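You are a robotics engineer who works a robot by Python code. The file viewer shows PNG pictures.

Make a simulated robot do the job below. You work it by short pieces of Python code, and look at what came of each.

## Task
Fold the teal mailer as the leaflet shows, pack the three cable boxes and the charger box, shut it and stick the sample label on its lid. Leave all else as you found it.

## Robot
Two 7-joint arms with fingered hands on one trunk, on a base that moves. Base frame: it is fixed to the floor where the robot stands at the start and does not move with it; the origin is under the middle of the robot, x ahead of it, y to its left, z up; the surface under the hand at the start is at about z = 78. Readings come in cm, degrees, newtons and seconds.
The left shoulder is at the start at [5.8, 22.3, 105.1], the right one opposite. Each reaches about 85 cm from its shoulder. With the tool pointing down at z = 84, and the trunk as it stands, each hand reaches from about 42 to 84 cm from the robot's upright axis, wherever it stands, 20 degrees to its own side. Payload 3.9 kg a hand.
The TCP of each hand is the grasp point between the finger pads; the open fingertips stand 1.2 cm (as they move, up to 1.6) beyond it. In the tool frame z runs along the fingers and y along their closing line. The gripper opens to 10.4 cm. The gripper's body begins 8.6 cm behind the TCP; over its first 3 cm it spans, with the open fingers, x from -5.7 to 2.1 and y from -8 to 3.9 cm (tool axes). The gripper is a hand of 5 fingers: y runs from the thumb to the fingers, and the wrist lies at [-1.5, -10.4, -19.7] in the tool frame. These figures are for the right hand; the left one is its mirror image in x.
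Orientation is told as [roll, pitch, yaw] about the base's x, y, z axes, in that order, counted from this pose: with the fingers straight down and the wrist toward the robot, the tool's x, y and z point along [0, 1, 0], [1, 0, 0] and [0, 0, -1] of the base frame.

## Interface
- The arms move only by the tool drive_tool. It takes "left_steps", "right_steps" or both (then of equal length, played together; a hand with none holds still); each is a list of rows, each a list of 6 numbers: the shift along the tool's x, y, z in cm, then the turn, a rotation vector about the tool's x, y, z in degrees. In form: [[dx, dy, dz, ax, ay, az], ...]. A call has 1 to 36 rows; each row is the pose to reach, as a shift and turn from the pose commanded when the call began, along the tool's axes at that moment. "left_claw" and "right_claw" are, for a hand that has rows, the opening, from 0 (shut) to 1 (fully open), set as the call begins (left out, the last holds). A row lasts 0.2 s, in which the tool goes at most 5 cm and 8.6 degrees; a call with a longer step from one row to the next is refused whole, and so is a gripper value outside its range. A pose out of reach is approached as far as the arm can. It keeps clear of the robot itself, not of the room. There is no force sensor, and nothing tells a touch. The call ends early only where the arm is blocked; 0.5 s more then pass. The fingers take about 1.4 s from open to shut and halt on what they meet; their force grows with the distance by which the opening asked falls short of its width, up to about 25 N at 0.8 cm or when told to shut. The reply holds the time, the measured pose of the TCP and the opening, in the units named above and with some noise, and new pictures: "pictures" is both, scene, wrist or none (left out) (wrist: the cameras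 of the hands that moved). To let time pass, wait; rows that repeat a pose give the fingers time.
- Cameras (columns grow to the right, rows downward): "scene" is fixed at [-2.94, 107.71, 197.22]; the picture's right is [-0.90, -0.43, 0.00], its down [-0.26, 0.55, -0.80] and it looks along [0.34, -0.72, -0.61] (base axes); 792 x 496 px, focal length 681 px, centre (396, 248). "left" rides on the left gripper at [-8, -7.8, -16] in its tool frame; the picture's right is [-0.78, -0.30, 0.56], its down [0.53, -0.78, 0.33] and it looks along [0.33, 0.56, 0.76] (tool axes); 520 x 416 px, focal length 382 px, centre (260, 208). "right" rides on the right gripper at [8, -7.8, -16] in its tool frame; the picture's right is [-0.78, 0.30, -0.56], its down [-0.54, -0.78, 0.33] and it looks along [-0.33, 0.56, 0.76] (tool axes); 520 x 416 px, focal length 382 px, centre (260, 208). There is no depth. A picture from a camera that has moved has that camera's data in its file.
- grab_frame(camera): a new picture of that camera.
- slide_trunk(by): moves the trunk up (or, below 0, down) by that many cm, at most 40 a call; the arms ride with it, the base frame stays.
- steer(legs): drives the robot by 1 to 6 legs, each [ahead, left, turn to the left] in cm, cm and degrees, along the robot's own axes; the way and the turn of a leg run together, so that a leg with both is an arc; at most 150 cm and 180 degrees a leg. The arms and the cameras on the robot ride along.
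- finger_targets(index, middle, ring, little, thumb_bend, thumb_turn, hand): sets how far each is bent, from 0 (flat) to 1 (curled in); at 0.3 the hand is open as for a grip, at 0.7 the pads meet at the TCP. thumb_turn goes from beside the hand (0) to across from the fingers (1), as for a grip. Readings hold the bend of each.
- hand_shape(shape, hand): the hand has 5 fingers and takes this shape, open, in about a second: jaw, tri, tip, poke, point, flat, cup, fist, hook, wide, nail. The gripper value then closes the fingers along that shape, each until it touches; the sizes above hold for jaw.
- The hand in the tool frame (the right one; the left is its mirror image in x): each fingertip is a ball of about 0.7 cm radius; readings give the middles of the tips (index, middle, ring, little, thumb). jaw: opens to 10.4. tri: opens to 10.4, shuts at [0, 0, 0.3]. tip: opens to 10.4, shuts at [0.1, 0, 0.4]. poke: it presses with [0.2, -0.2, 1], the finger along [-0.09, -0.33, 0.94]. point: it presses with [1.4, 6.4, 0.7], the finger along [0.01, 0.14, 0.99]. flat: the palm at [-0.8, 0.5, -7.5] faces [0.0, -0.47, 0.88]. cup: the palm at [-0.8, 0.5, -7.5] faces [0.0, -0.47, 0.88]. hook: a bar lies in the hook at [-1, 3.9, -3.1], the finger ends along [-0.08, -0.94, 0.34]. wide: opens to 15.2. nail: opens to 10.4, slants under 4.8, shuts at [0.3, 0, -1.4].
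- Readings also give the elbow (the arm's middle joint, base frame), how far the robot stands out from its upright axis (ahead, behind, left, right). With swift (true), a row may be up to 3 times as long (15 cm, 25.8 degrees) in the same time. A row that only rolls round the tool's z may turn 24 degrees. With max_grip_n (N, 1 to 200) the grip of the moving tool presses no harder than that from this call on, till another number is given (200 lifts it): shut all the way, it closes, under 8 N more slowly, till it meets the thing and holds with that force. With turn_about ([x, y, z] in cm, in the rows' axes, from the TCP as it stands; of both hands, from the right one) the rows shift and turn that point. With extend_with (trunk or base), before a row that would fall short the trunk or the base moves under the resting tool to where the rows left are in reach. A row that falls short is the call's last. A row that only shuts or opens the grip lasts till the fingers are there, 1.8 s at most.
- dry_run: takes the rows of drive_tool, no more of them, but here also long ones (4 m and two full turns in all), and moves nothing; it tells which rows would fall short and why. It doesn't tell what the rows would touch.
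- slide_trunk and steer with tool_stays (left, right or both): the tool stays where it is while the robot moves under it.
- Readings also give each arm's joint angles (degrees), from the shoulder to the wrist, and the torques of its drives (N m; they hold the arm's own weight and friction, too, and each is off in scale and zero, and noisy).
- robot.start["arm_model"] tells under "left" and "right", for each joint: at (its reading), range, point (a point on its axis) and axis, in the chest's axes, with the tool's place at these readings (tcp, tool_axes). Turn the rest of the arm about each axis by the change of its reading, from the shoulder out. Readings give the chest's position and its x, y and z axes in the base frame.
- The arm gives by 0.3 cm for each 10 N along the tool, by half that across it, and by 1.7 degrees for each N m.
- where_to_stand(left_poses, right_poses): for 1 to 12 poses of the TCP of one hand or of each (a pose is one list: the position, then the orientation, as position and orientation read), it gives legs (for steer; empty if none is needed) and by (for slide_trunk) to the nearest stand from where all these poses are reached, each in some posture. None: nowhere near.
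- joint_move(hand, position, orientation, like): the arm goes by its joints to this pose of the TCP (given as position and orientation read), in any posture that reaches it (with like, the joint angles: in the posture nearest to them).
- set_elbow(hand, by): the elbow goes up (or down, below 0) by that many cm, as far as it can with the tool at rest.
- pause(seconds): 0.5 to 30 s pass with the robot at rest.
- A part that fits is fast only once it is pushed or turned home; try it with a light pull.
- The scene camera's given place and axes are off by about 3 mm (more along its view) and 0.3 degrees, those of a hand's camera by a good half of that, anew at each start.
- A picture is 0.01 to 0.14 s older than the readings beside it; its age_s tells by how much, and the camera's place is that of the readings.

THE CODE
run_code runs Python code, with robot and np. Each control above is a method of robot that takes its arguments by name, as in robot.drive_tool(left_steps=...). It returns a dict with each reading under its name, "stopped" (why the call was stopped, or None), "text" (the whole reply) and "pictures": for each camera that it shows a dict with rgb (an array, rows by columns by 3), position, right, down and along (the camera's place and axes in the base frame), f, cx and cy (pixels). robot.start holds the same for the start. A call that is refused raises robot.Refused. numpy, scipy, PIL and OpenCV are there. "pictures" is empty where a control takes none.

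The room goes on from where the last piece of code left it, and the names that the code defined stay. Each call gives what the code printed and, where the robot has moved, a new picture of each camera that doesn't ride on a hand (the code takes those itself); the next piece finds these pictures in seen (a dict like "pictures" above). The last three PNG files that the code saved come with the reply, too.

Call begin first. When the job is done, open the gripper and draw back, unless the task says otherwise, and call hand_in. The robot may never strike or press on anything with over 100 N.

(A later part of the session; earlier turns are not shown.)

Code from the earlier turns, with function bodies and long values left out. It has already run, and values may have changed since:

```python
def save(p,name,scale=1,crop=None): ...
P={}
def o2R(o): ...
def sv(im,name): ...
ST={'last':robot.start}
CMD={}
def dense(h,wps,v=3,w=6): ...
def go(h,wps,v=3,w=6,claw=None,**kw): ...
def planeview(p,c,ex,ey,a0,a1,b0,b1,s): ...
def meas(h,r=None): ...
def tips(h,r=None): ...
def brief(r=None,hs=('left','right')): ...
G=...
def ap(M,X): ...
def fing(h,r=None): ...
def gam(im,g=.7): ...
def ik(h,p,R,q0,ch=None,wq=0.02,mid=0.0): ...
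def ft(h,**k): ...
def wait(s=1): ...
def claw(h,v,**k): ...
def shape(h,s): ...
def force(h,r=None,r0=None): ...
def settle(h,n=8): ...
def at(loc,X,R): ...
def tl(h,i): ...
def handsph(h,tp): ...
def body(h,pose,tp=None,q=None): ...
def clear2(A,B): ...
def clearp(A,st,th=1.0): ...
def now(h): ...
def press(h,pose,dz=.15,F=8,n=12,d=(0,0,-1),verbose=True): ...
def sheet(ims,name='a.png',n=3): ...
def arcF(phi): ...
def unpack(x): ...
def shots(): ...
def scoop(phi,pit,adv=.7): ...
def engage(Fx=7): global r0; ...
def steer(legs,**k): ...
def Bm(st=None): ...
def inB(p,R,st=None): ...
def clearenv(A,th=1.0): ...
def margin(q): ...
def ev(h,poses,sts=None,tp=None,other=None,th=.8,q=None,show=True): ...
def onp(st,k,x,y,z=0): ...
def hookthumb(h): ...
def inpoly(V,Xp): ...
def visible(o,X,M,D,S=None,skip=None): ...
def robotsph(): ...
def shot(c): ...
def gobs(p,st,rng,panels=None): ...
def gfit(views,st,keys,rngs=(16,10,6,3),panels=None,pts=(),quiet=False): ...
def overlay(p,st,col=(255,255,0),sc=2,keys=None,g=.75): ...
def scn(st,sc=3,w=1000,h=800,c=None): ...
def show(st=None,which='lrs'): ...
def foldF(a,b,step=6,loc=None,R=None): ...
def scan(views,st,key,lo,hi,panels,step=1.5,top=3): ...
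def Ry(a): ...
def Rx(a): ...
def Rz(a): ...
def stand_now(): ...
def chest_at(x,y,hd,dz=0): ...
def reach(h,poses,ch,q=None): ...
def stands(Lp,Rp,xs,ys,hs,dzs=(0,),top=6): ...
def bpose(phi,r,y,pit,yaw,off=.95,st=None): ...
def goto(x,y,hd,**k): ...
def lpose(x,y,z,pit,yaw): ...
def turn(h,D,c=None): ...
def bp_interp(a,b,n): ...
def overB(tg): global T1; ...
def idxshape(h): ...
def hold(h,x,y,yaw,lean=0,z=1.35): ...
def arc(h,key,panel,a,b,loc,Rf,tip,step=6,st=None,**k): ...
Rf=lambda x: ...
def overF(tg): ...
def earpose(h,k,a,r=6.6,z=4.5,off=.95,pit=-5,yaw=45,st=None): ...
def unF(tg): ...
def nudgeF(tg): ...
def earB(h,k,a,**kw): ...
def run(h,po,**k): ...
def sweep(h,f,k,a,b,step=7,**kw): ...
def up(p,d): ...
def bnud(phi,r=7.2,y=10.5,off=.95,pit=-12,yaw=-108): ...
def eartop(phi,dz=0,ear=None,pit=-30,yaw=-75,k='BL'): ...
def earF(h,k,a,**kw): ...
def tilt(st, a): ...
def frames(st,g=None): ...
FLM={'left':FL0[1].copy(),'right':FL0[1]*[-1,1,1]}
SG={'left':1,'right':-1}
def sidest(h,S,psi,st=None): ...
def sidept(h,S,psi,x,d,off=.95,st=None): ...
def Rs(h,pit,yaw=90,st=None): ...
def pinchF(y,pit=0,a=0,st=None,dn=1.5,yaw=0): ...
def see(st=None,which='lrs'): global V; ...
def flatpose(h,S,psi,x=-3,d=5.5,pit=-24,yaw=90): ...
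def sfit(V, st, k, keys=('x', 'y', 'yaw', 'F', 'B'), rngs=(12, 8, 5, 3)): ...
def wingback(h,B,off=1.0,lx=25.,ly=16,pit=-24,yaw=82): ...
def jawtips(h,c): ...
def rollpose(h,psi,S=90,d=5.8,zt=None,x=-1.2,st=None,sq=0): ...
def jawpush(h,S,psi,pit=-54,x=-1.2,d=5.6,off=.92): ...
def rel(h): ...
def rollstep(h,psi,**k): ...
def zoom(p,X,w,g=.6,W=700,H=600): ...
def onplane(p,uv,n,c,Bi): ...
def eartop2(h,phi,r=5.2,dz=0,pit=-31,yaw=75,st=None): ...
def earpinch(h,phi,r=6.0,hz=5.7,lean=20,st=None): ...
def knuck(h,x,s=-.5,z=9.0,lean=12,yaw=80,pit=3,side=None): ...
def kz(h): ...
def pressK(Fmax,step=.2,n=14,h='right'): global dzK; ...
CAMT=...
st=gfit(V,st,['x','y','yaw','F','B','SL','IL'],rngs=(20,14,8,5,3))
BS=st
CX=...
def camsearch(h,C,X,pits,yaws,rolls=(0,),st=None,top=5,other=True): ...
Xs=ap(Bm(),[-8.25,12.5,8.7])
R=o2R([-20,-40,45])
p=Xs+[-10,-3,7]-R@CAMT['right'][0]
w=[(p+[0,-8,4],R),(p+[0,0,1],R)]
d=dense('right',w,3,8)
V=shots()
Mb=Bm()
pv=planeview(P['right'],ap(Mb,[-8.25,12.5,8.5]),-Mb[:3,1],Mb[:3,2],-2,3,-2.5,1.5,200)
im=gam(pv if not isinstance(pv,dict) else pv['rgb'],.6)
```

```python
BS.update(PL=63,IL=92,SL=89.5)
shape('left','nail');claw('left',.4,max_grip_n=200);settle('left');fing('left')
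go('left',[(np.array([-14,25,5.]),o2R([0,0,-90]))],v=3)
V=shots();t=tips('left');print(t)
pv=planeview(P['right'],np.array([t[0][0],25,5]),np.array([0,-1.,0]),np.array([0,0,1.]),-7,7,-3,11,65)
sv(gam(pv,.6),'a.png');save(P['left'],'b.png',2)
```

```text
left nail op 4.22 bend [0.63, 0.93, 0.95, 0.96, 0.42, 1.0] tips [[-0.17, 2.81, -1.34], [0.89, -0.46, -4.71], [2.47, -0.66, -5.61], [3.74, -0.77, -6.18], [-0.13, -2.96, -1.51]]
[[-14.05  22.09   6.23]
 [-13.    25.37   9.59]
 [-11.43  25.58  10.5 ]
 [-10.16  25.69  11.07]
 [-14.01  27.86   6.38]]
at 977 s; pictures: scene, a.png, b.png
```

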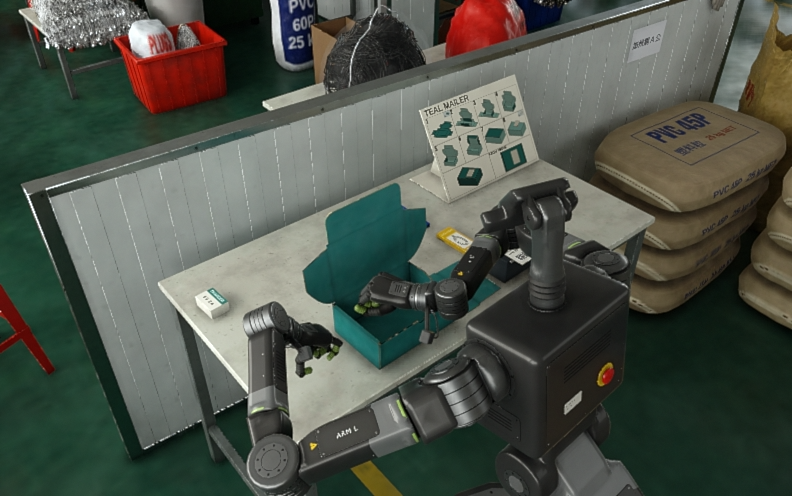

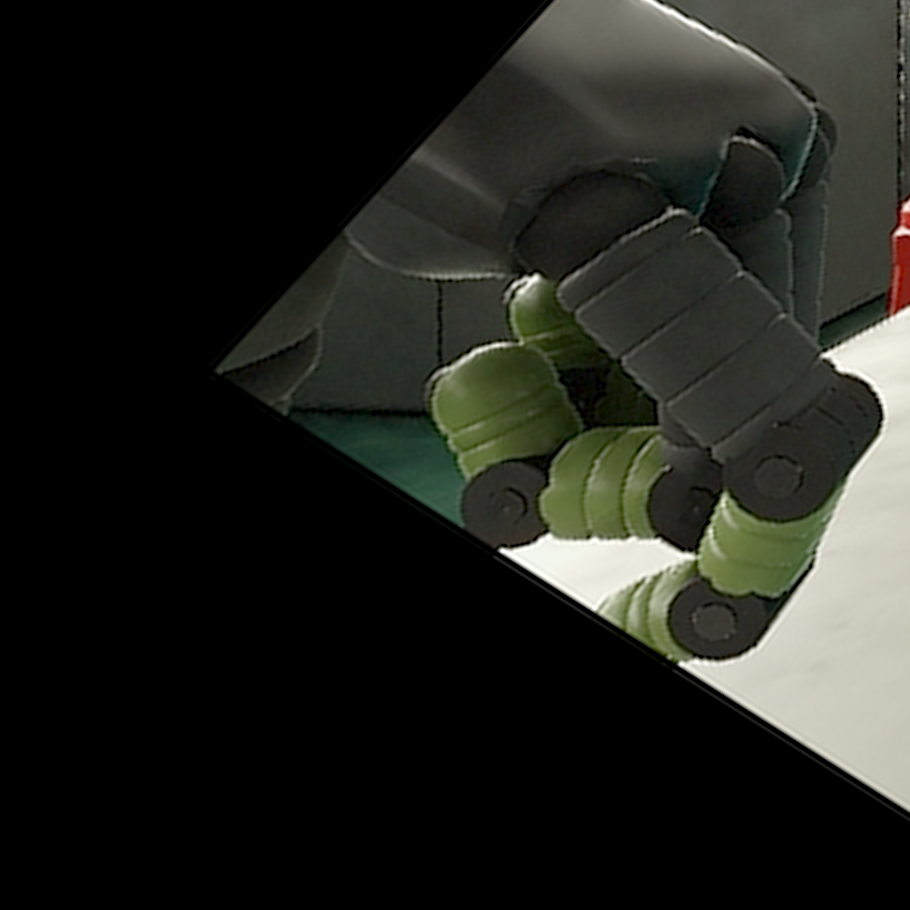

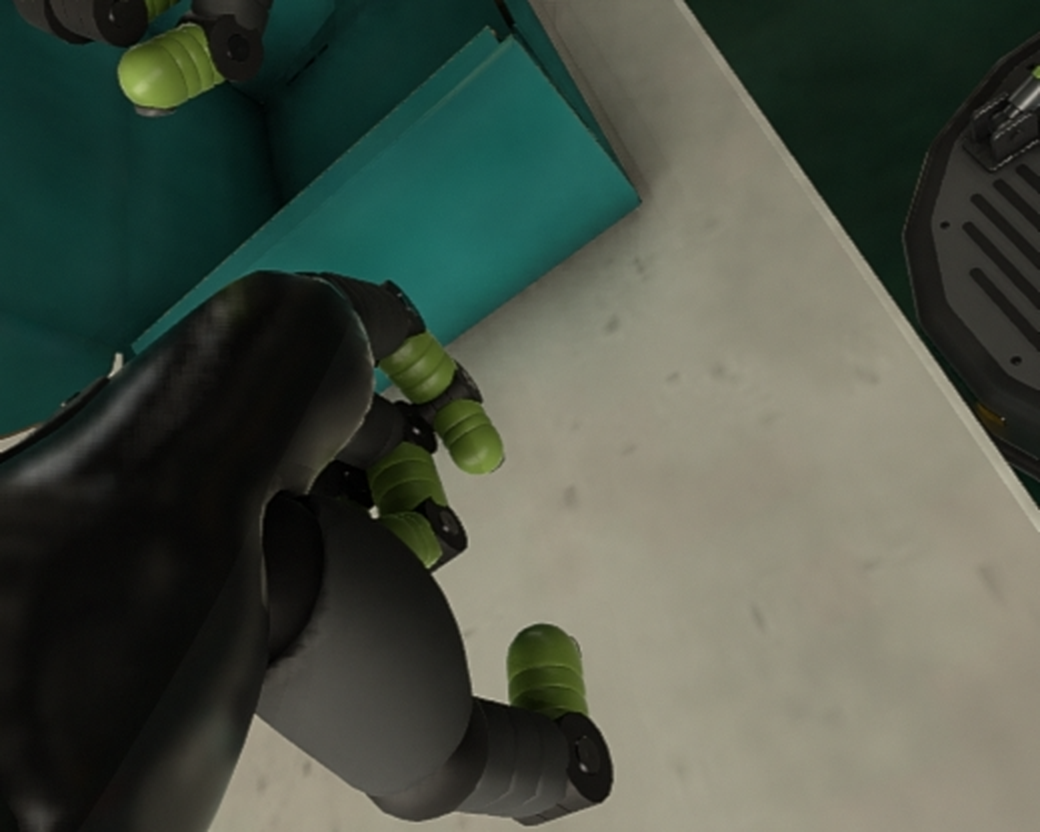

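```python
go('left',[(np.array([-14,23,10.]),o2R([0,0,-90]))],v=3)
shape('left','jaw');ft('left',thumb_turn=0,thumb_bend=.2);settle('left')
ft('left',index=.76,middle=.76,ring=.76,little=.76);settle('left');fing('left')
V=shots();t=tips('left');print(t)
pv=planeview(P['right'],np.array([t[0][0],t[0][1],t[0][2]]),np.array([0,-1.,0]),np.array([0,0,1.]),-3,7,-2.5,7.5,90)
sv(gam(pv,.6),'a.png')
st=gfit(V,BS,['x','y','yaw','F','B','SL','IL'],rngs=(14,8,5,3));print(onp(st,'IL',0,G['b']+G['so']+G['sp']+G['si'],-.19))
show(st,'r')
```

```text
left fingers op 11.8 bend [0.76, 0.76, 0.76, 0.57, 0.24, 0.05] tips [[-0.54, -0.61, -0.53], [1.06, -0.37, -0.61], [2.59, -0.45, -1.12], [4.09, 2.11, -0.8], [-10.8, -3.56, -8.4]]
[[-14.47  23.49  10.53]
 [-12.87  23.26  10.61]
 [-11.34  23.35  11.12]
 [ -9.83  20.79  10.81]
 [-24.75  26.42  18.37]]
[49, 52, 272] med 0.50 {'x': -11.87, 'y': -0.45, 'yaw': -0.98, 'F': 91.97, 'B': 85.34, 'SL': 88.0, 'IL': 94.52}
[-11.72   8.56   1.44]
at 988 s; pictures: scene, a.png, r.png
```

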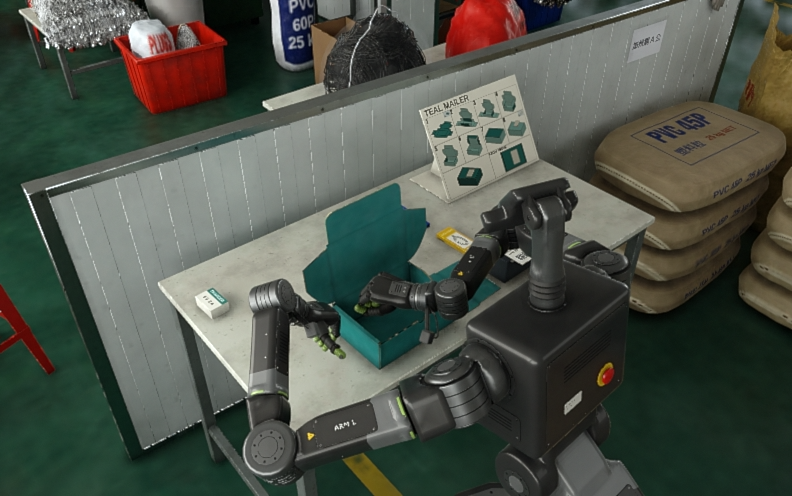

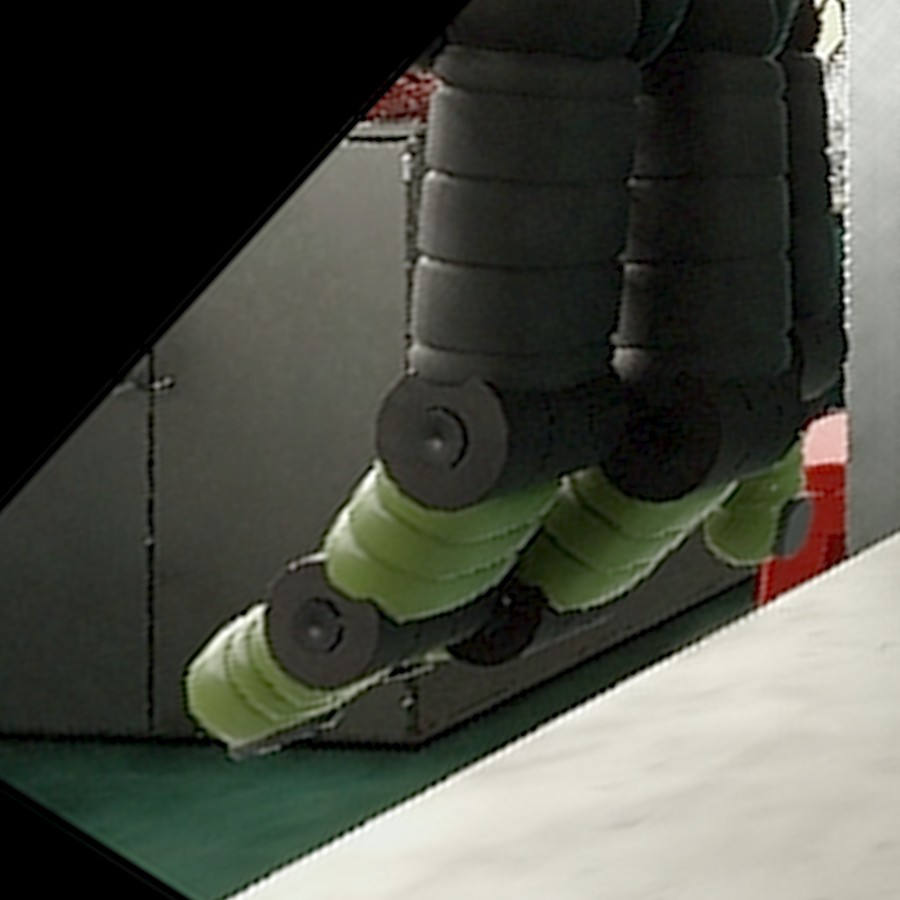

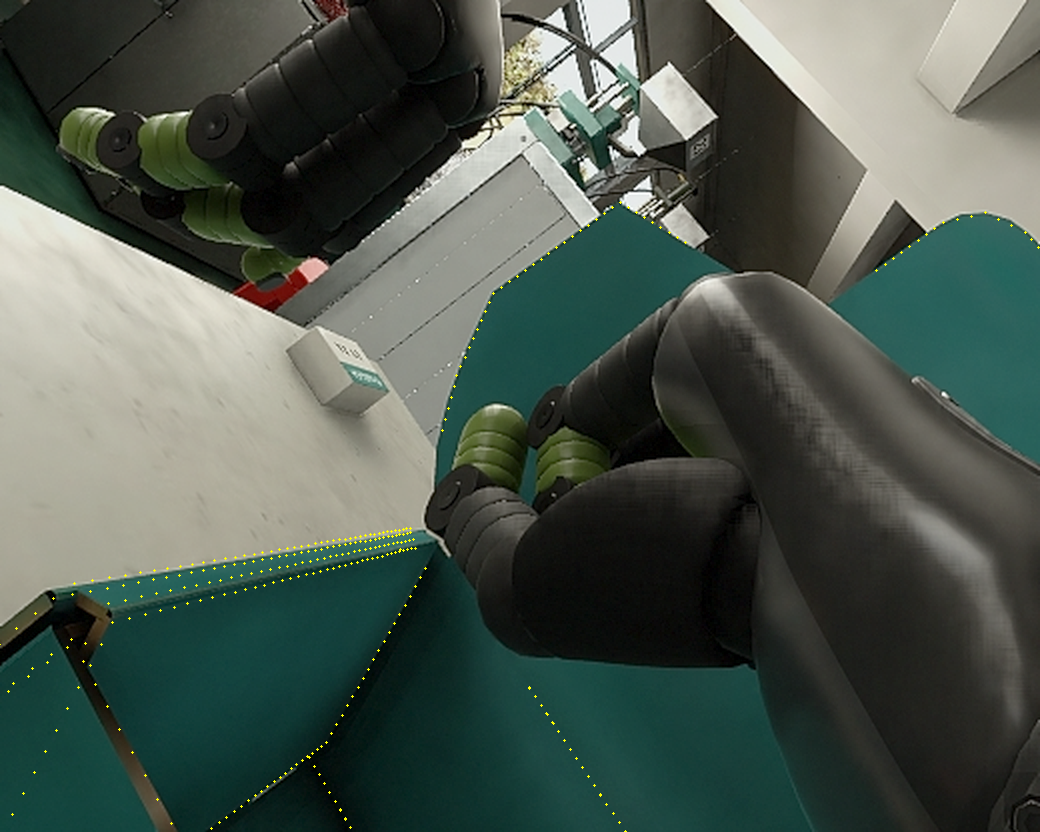

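```python
BS.update(x=-11.9,y=-.5,yaw=-1.1,SL=89,PL=63,IL=93,B=85.2,F=90)
go('left',[(np.array([-14,30,12.]),o2R([0,0,-90]))],v=3)
shape('left','flat');ft('left',thumb_bend=0,thumb_turn=0)
HR=hold('right',0.3,-5,88)
p,R=CMD['right']
w=[(p+[0,-8,4],R),up(HR,[-1,0,12])]
for q_ in dense('right',w,3,8):
    c_=clearp(body('right',q_),BS,1.5)
    if c_: print(c_)
go('right',w,w=8)
shape('right','tri');claw('right',.8);settle('right');settle('left')
ev('right',[up(HR,6),up(HR,3),HR],BS,None,now('left'),th=1.2)
go('right',[up(HR,2)],v=3)
f=press('right',HR,dz=.25,F=17,verbose=False);print(f)
fing('left');brief()
S_,N_=handsph('left',ST['last']['left_fingertips'])
print(S_[[i for i,n in enumerate(N_) if n[:3]=='mid']])
```

```text
0 [ 95  41 -86 104 105 -58 -29] e=0.0 |   (18.0, 'index', 'middletip')
  1 [ 84  40 -78 104  97 -62 -29] e=0.0 | FR/thumb:1.1+ FR/thumbtip:1.1+  (18.6, 'index', 'middletip')
  2 [ 77  39 -73 103  92 -63 -31] e=0.0 | base/middletip:0.4+ base/thumbtip:0.4+ base/indextip:0.4+ BR/thumb:1.1+ BR/thumbtip:1.2+ FR/thumb:1.0+ FR/thumbtip:1.1+ table/middletip:0.6 table/thumbtip:0.6 table/indextip:0.5 (19.6, 'palm', 'middletip')
[-0.3  -1.28 19.99]
left fingers op 16.87 bend [0.0, 0.0, 0.0, 0.0, 0.0, 0.01] tips [[-1.11, 9.65, -2.47], [1.09, 10.65, -1.98], [3.29, 9.73, -2.42], [5.53, 7.5, -3.51], [-10.7, -4.6, -9.03]]
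t=1003.2 
 l p=[-14.05  30.03  12.13] o=[  0.2  -0.1 -89.8] op=16.87 err=[-0.05  0.03  0.13] aerr=0.3 j=[ 66  64 -40 100 112 -92 -56] el=[-39  52  21]
 r p=[-11.59  -5.28   1.39] o=[-0.4 -0.8 86.9] op=8.34 err=[0.11 0.22 0.99] aerr=0.9 j=[ 103   38 -109  102  112  -40  -37] el=[-26 -41  30]
[[ 1.1   4.   -8.4   1.  ]
 [ 1.1   4.84 -7.59  0.96]
 [ 1.1   5.68 -6.78  0.93]
 [ 1.1   6.52 -5.97  0.89]
 [ 1.09  7.36 -5.15  0.85]
 [ 1.09  7.36 -5.15  0.85]
 [ 1.09  8.31 -4.24  0.82]
 [ 1.09  9.26 -3.32  0.8 ]
 [ 1.09  9.26 -3.32  0.78]
 [ 1.09  9.96 -2.65  0.74]
 [ 1.09 10.65 -1.98  0.7 ]]
at 1003 s; pictures: scene
```

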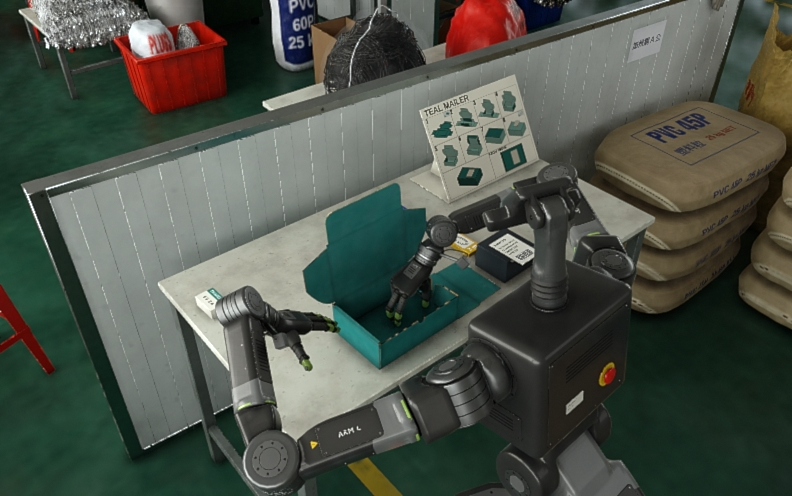

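```python
RC_={'left':np.array([1.09,9.19,-2.93]),'right':np.array([-1.09,9.19,-2.93])}
def ridge(h,s,z,x=-.5,pit=-8): return at(RC_[h],ap(Bm(),[x,SG[h]*(G['b']+s),z]),Rs(h,pit,90))
w=[ridge('left',4,13),ridge('left',-1.05,11.5),ridge('left',-1.05,9.9)]
ev('left',w+[ridge('left',-1.05,9.35)],BS,None,now('right'),th=1.2)
go('left',w,v=2)
rL=go('left',[ridge('left',-1.05,9.7)],v=.3)
def tipedge(st):
    return ap(np.linalg.inv(Bm(st)),onp(st,'IL',0,G['b']+G['so']+G['sp']+G['si'],-.19))-[0,G['b'],0]
def rc(h):
    p,R=meas(h);q=ap(np.linalg.inv(Bm()),p+R@RC_[h]);return np.array([SG[h]*q[1]-G['b'],q[2]])
st=dict(BS)
for s,z in ((-1.05,9.45),(-1.05,9.25),(-.85,9.15),(-.65,9.1),(-.45,9.05)):
    go('left',[ridge('left',s,z)]);f=force('left',None,rL)
    V=shots();st=gfit(V,st,['x','y','yaw','SL','IL'],rngs=(14,8,4),quiet=True)
    print(s,z,rc('left'),f,{k:st[k] for k in ('y','yaw','SL','IL')},tipedge(st))
    if np.linalg.norm(f)>13: break
show(st,'lr')
```

```text
0 [ 61  60 -42  99 113 -84 -58] e=0.0 |   (14.6, 'middletip', 'index')
  1 [ 62  55 -45 102 108 -79 -53] e=0.0 |   (9.3, 'middletip', 'index')
  2 [ 60  55 -46 102 108 -77 -54] e=0.0 | SL/littletip:1.1- PL/littletip:1.1- PL/indextip:0.6- PL/ringtip:0.7- PL/middle:0.8- PL/middletip:0.9- IL/littletip:1.1+ IL/indextip:0.6- IL/ringtip:0.7- IL/middle:0.8- IL/middletip:0.9-  (8.7, 'middletip', 'index')
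  3 [ 59  55 -46 102 107 -77 -55] e=0.0 | BL/ringtip:1.1+ BL/littletip:1.1- FL/indextip:1.0+ SL/littletip:0.6- SL/indextip:1.1+ SL/ringtip:1.0+ SL/middle:0.9+ SL/middletip:1.0+ PL/littletip:0.6- PL/indextip:0.5+ PL/ringtip:0.4- PL/middle:0.3- PL/middletip:0.4- PL/ring:0.9- IL/littletip:0.7+ IL/indextip:0.4- IL/ringtip:0.4- IL/middle:0.3- IL/middletip:0.4- IL/ring:0.9-  (8.5, 'middletip', 'index')
-1.05 9.45 [-1.    9.36] [0.4  0.01 0.56] {'y': -0.56, 'yaw': -1.05, 'SL': 92.79, 'IL': 101.22} [ 0.   -3.02  0.83]
-1.05 9.25 [-0.86  9.31] [ 0.01 -0.23 -0.26] {'y': -0.58, 'yaw': -1.04, 'SL': 92.66, 'IL': 101.22} [ 0.   -3.02  0.84]
-0.85 9.15 [-0.8   9.14] [ 0.24 -1.81 -0.11] {'y': -0.55, 'yaw': -0.85, 'SL': 92.63, 'IL': 100.28} [-0.   -3.15  0.87]
-0.65 9.1 [-0.67  9.17] [ 0.59 -3.33  0.4 ] {'y': -0.56, 'yaw': -0.93, 'SL': 90.3, 'IL': 97.15} [ 0.   -3.54  1.15]
-0.45 9.05 [-0.52  9.03] [ 0.62 -3.74  0.49] {'y': -0.56, 'yaw': -0.83, 'SL': 88.5, 'IL': 93.28} [ 0.   -4.01  1.49]
at 1009 s; pictures: scene, l.png, r.png
```

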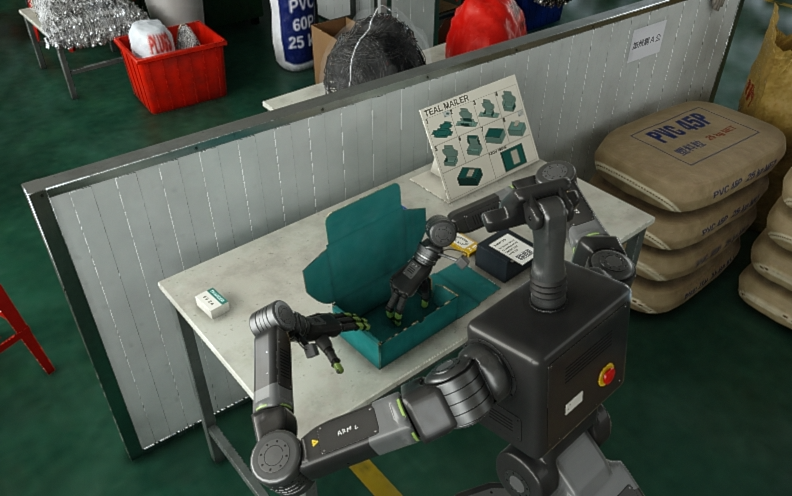

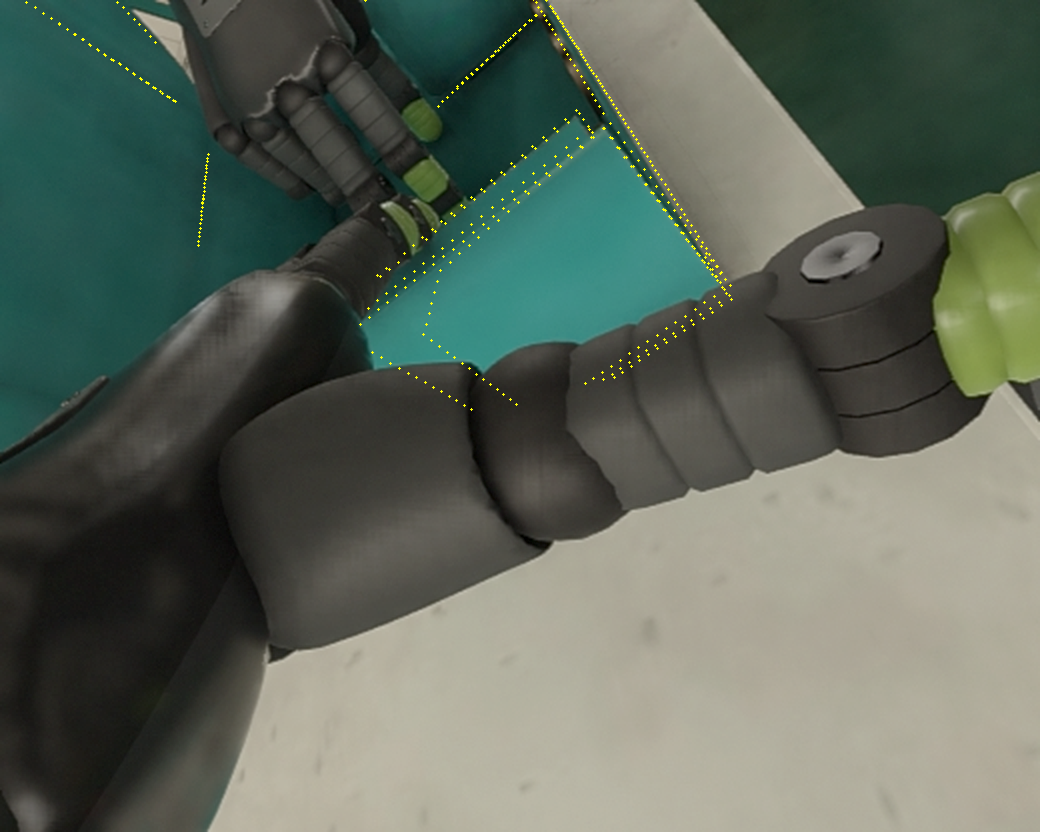

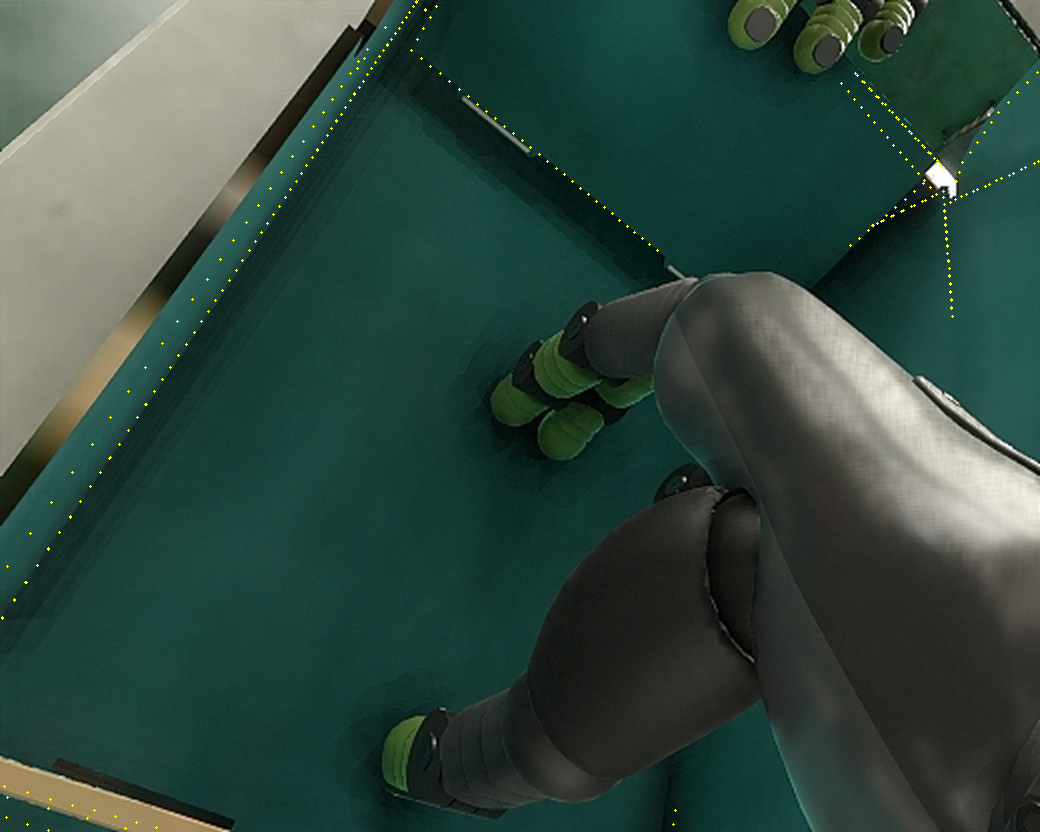

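```python
ims=[]
for s,z in ((-.25,9.0),(0,8.95),(.25,8.9),(.5,8.85)):
    go('left',[ridge('left',s,z)]);f=force('left',None,rL)
    V=shots();st=gfit(V,st,['x','y','yaw','SL','IL'],rngs=(20,12,6,3),quiet=True)
    print(s,z,rc('left'),f,{k:st[k] for k in ('y','yaw','SL','IL')},tipedge(st))
    ims.append(gam(P['right']['rgb'],.5))
    if np.linalg.norm(f)>13: break
sheet(ims,'a.png',2);show(st,'ls')
```

```text
-0.25 9.0 [-0.4   9.09] [ 0.48 -4.21  1.95] {'y': -0.55, 'yaw': -0.8, 'SL': 88.03, 'IL': 91.97} [-0.   -4.16  1.61]
0 8.95 [-0.16  9.21] [ 0.98 -7.26  1.79] {'y': -0.59, 'yaw': -1.02, 'SL': 87.64, 'IL': 103.15} [-0.   -2.69  1.01]
0.25 8.9 [0.06 9.09] [ 1.37 -7.04  3.6 ] {'y': -0.56, 'yaw': -1.22, 'SL': 89.29, 'IL': 108.32} [ 0.   -1.99  0.76]
0.5 8.85 [0.21 9.29] [ 0.83 -7.53  3.82] {'y': -0.48, 'yaw': -1.15, 'SL': 90.43, 'IL': 110.55} [ 0.   -1.69  0.68]
at 1012 s; pictures: scene, a.png, l.png, s.png
```

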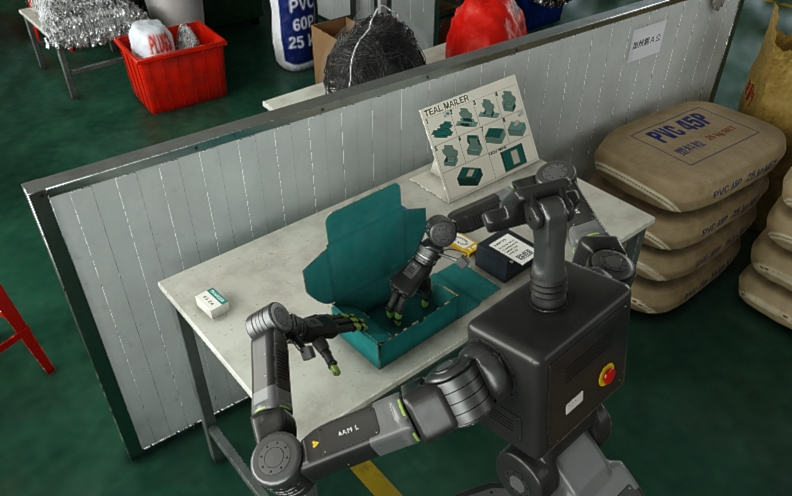

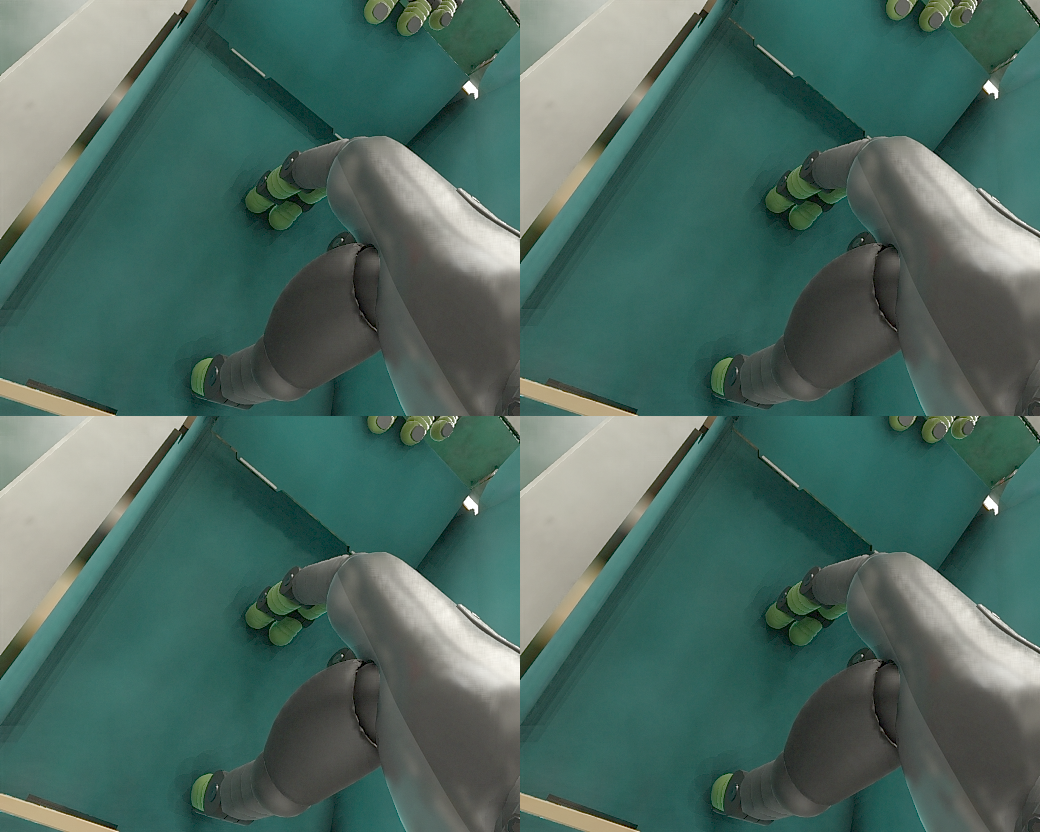

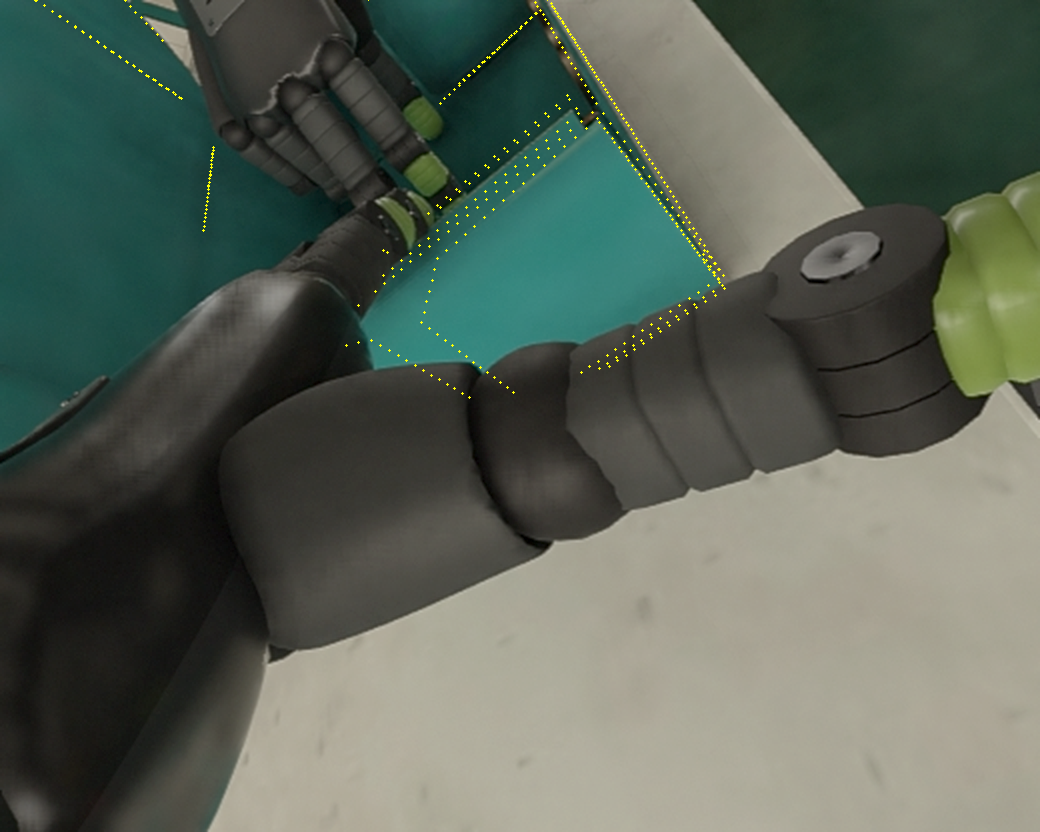

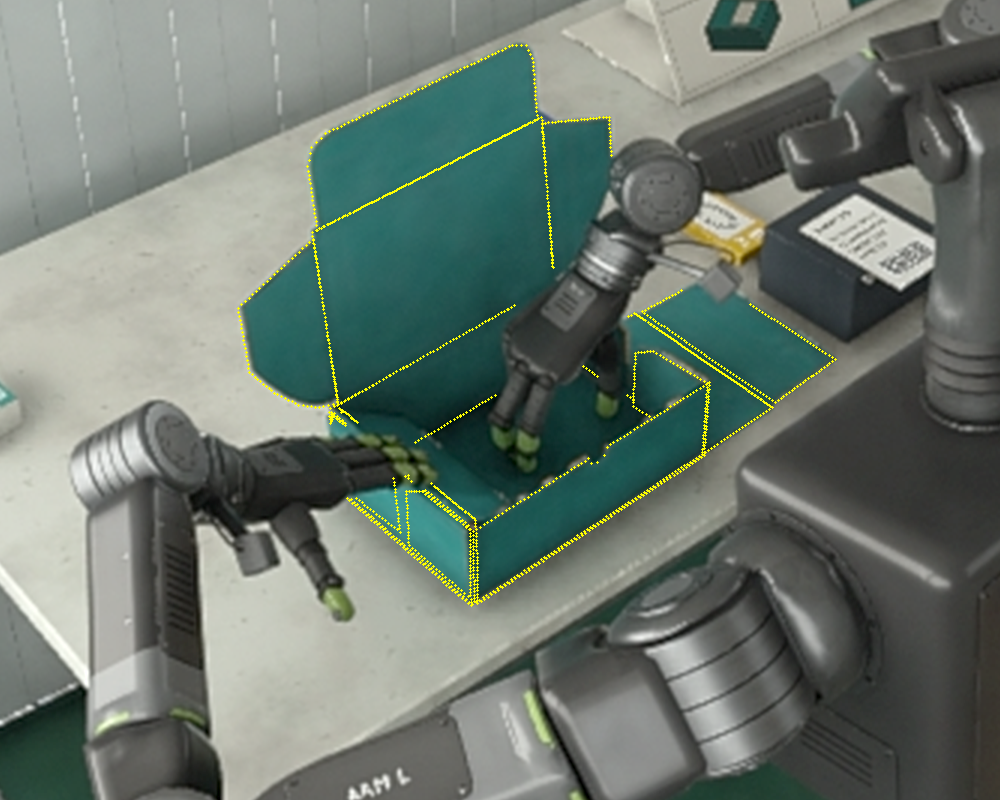

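```python
st=gfit(V,dict(BS,SL=84,IL=66),['x','y','yaw','SL','IL'],rngs=(20,12,6,3));print(tipedge(st))
show(st,'rs');print(rel('left'))
```

```text
[71, 66, 347] med 0.51 {'x': -11.78, 'y': -0.59, 'yaw': -1.08, 'SL': 84.97, 'IL': 67.5}
[ 0.   -6.59  4.22]
[[ -2.51  -0.49   9.21]
 [ -0.31  -1.45   8.72]
 [  1.9   -0.57   9.12]
 [  4.1    1.97   9.65]
 [-12.17  14.73  13.23]]
at 1012 s; pictures: r.png, s.png
```

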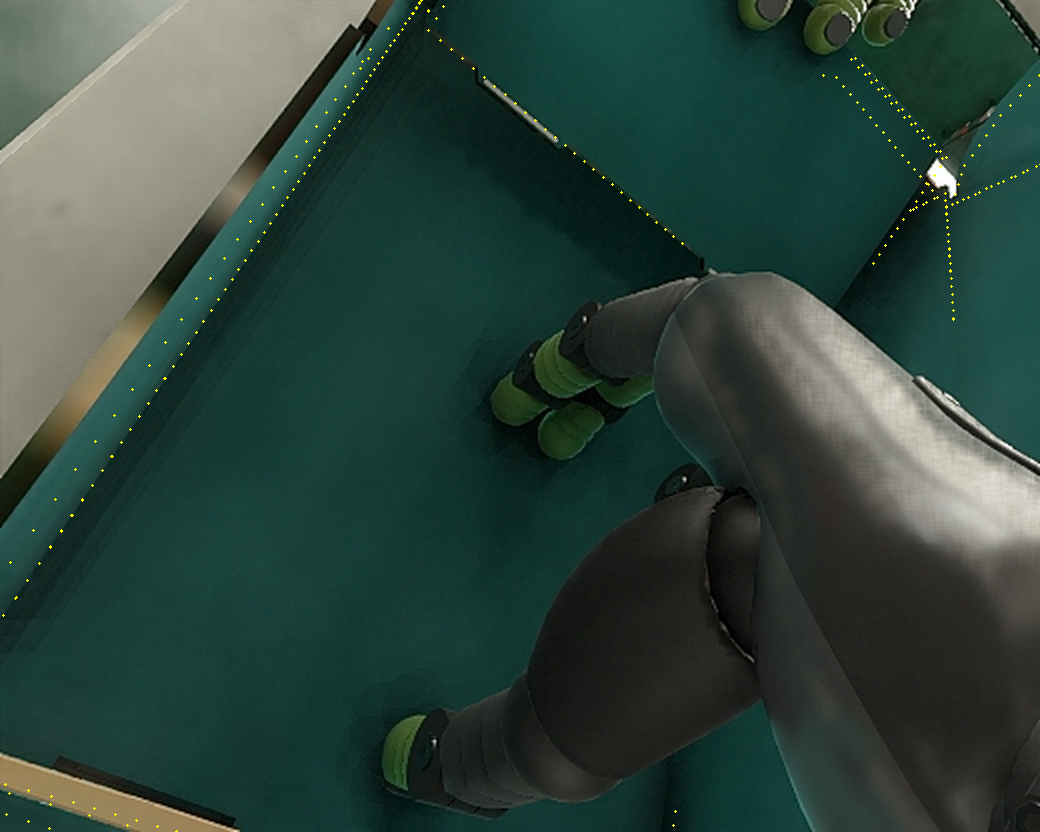

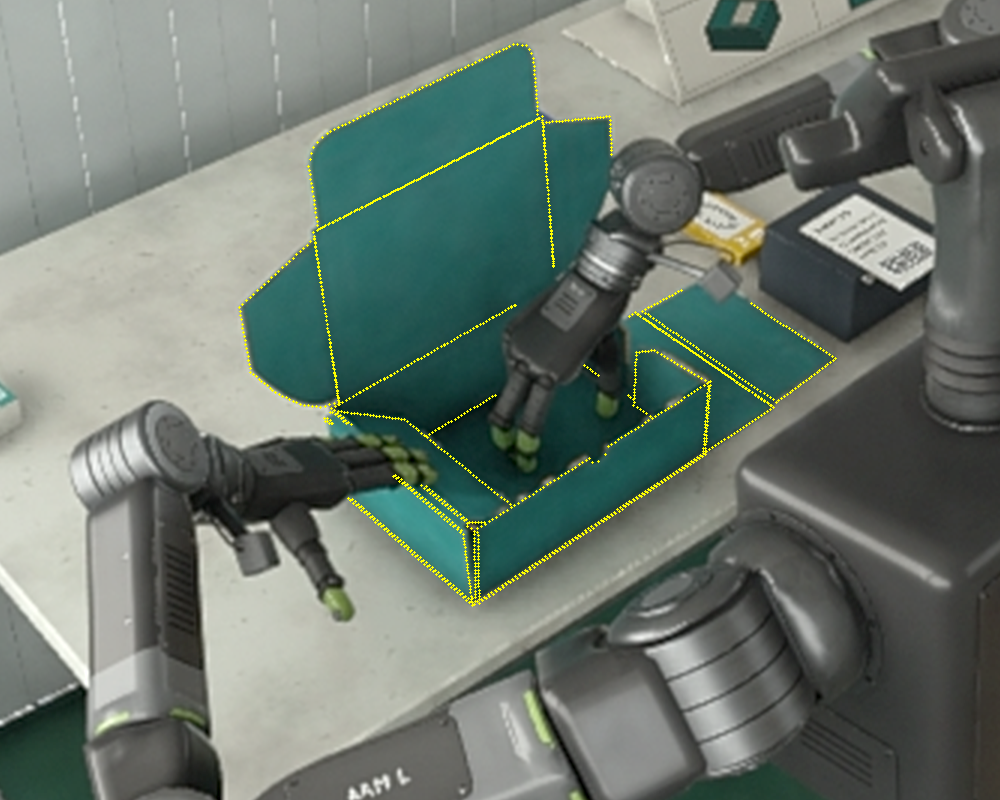

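```python
def midp(h,s,z,x=-.5,pit=-8): return at(FLM[h],ap(Bm(),[x,SG[h]*(G['b']+s),z]),Rs(h,pit,90))
def ridgeS(S,P_=63):
    a=np.radians(S);b=np.radians(S+P_)
    return np.array([8.3*np.cos(a)+.6*np.cos(b),.1+8.3*np.sin(a)+.6*np.sin(b)])
st=dict(st)
for s,z in [(-.7,8.8),(-.2,8.9)]+[tuple(ridgeS(S)+[-.2,.3]) for S in (83,81,79,77)]:
    go('left',[midp('left',s,z)],v=.4);f=force('left',None,rL)
    V=shots();st=gfit(V,dict(st,IL=st['IL']-3),['x','y','yaw','SL','IL'],rngs=(20,12,6,3),quiet=True)
    print('%.2f %.2f'%(s,z),rel('left')[1],f,{k:st[k] for k in ('y','yaw','SL','IL')},tipedge(st))
    if np.linalg.norm(f)>16: break
show(st,'lrs')
```

```text
-0.70 8.80 [-0.49 -0.74  9.17] [ 1.   -2.56  2.65] {'y': -0.59, 'yaw': -1.14, 'SL': 85.12, 'IL': 66.75} [ 0.   -6.66  4.29]
-0.20 8.90 [-0.5  -0.34  9.54] [ 0.81 -3.26  1.23] {'y': -0.59, 'yaw': -1.23, 'SL': 85.34, 'IL': 66.2} [ 0.   -6.72  4.33]
0.31 8.97 [-0.38  0.06  9.54] [ 1.15 -1.91  1.75] {'y': -0.48, 'yaw': -1.23, 'SL': 86.37, 'IL': 65.28} [-0.   -6.86  4.32]
0.61 8.95 [-0.44  0.65  9.47] [ 0.89 -0.19  2.18] {'y': -0.49, 'yaw': -1.19, 'SL': 86.43, 'IL': 67.37} [ 0.   -6.7   4.06]
0.91 8.92 [-0.46  0.96  9.09] [ 1.01 -1.87  0.16] {'y': -0.47, 'yaw': -1.21, 'SL': 86.42, 'IL': 68.4} [ 0.   -6.61  3.95]
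1.21 8.87 [-0.34  1.25  8.93] [ 0.87 -2.1  -1.73] {'y': -0.44, 'yaw': -1.21, 'SL': 86.63, 'IL': 69.32} [ 0.   -6.54  3.82]
at 1016 s; pictures: scene, l.png, r.png, s.png
```

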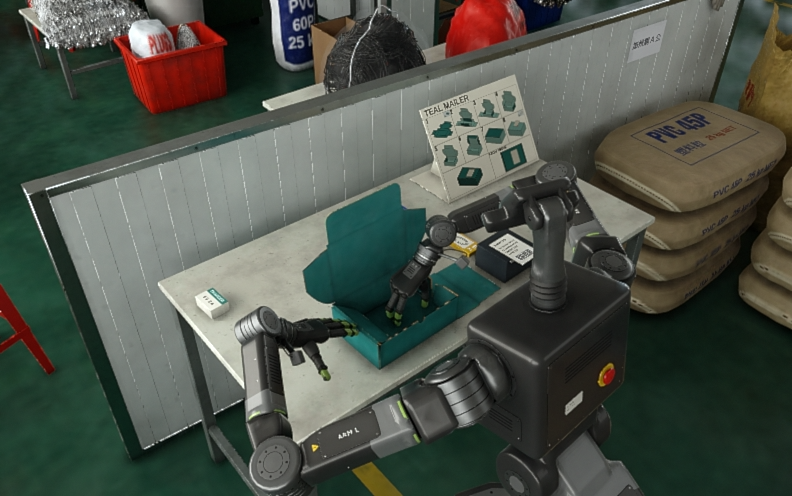

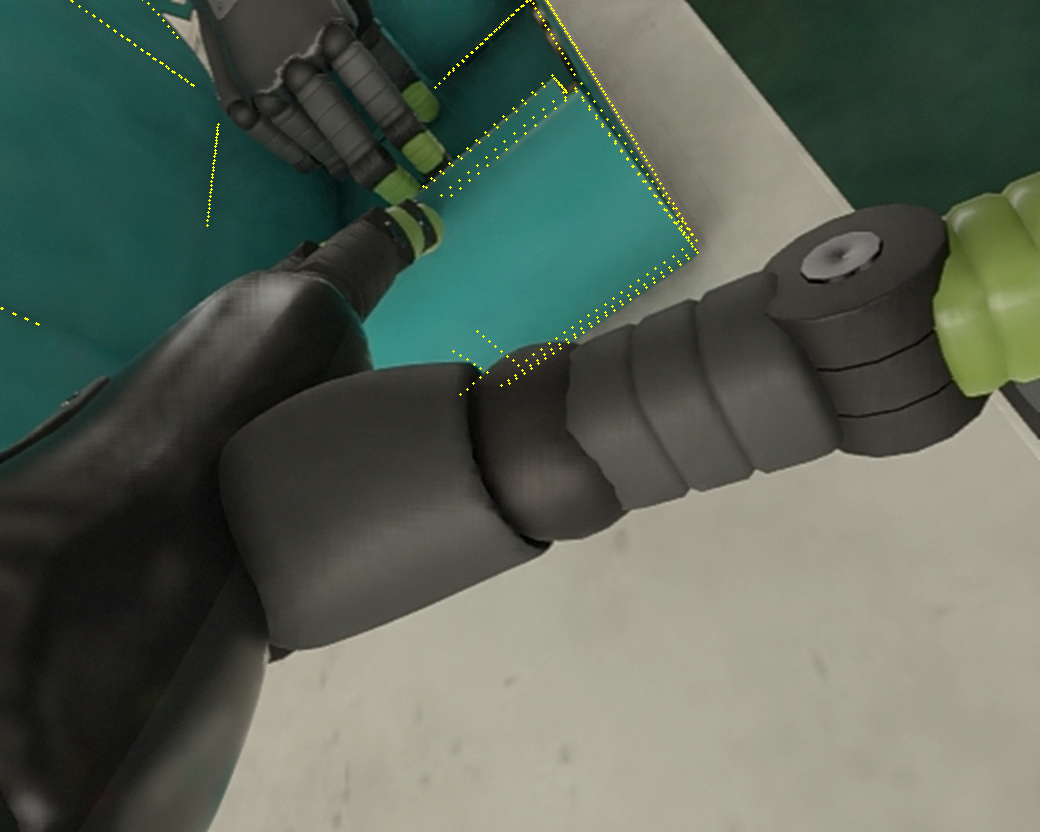

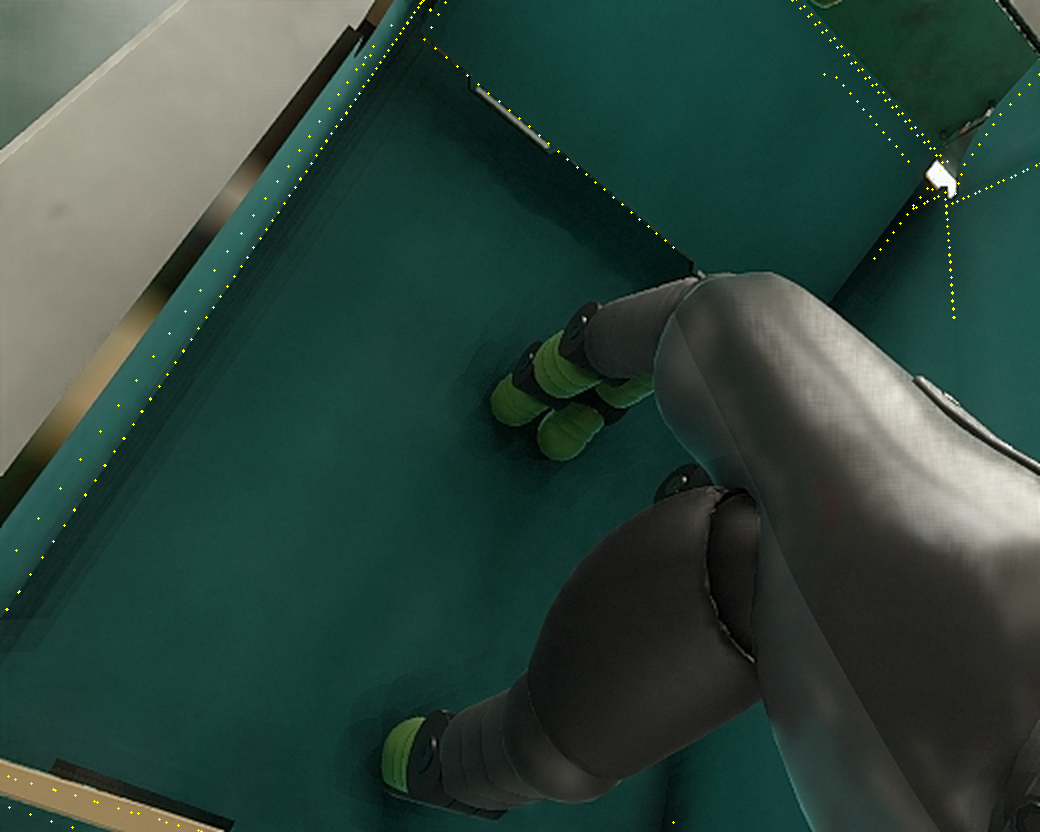

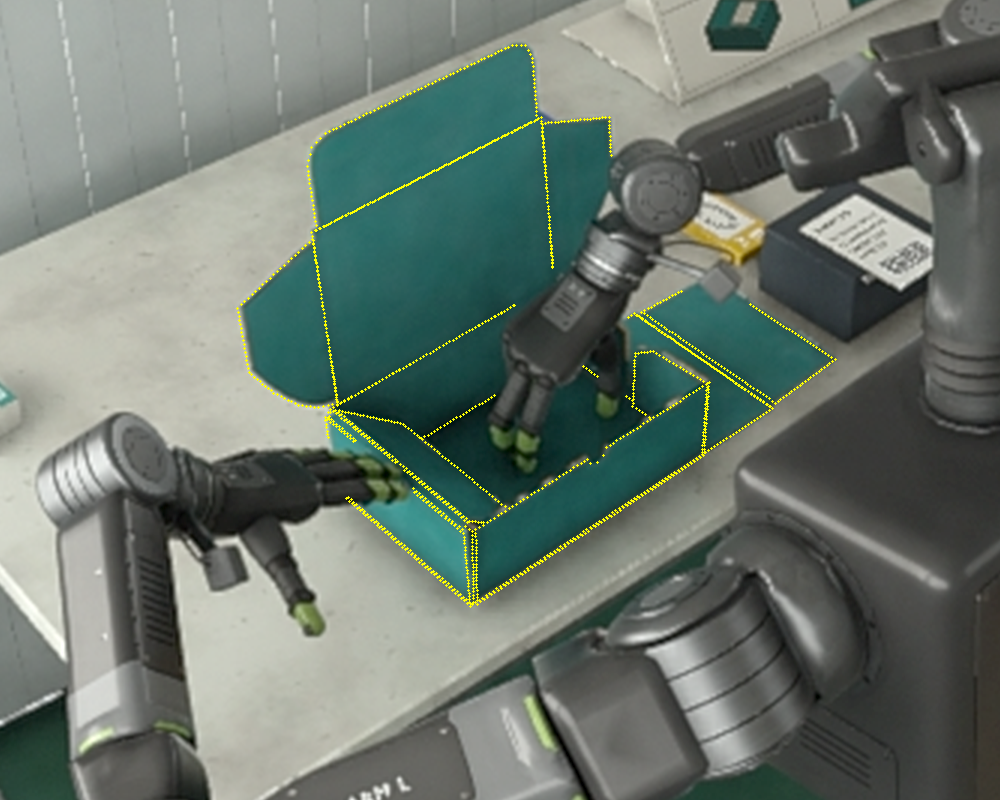

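```python
BS.update({k:st[k] for k in ('x','y','yaw','SL','IL')})
p,R=CMD['left'];go('left',[(p+[0,3,2],R),(p+[0,7,5],R)],v=2)
shape('left','jaw');claw('left',.15,max_grip_n=200);settle('left');fing('left')
def clamp(h,s,z,pit=-57,x=-1.2):
    t=(tl(h,0)+tl(h,1))/2;t[0]=0
    return at(t,ap(Bm(),[x,SG[h]*(G['b']+s),z]),Rs(h,pit,90))
C0=clamp('left',-.6,9.47)
st2=dict(BS,SL=89.5)
ev('left',[up(C0,[0,4,1]),up(C0,[0,.7,.6]),up(C0,.5),C0],[BS,BS,st2,st2],None,now('right'),th=1.2)
print(ap(np.linalg.inv(Bm()),C0[0]+C0[1]@tl('left',4))-[0,G['b'],0])
```

```text
left jaw op 1.59 bend [0.64, 0.64, 0.64, 0.64, 0.64, 1.0] tips [[-0.61, 1.49, 0.33], [1.13, 1.48, 0.41], [2.77, 1.54, 0.01], [4.28, 1.68, -1.17], [0.09, -1.64, 0.35]]
  0 [ 33  39 -14  89 134 -80 -76] e=0.0 |   (14.9, 'middletip', 'middle')
  1 [ 32  31  -9  91 125 -81 -71] e=0.0 | SL/ringtip:1.1+ SL/middletip:0.9+ SL/thumbtip:0.6- SL/indextip:1.0+ PL/ringtip:0.9- PL/middletip:0.5- PL/thumbtip:0.9+ PL/indextip:0.6- IL/ringtip:0.9- IL/middletip:0.5- IL/indextip:0.6-  (11.6, 'middletip', 'middle')
  2 [ 31  28  -7  92 122 -82 -70] e=0.0 | FL/thumbtip:0.8- SL/ringtip:1.1+ SL/middletip:0.9+ SL/thumbtip:0.3- SL/indextip:0.9+ PL/ringtip:0.7- PL/middletip:0.5- PL/thumbtip:0.8+ PL/indextip:0.5- IL/ringtip:0.7- IL/middletip:0.5- IL/indextip:0.5-  (10.9, 'middletip', 'middle')
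  3 [ 31  27  -6  91 121 -84 -70] e=0.0 | FL/thumbtip:0.7- FL/indextip:1.1+ SL/ringtip:0.6+ SL/middletip:0.5+ SL/thumbtip:0.3- SL/indextip:0.5+ PL/ringtip:0.2- PL/middletip:-0.0- PL/thumbtip:1.2+ PL/indextip:0.0- IL/ringtip:0.2- IL/middletip:-0.0- IL/indextip:0.0-  (10.8, 'middletip', 'middle')
[-1.11  1.12  6.86]
at 1022 s; pictures: scene
```

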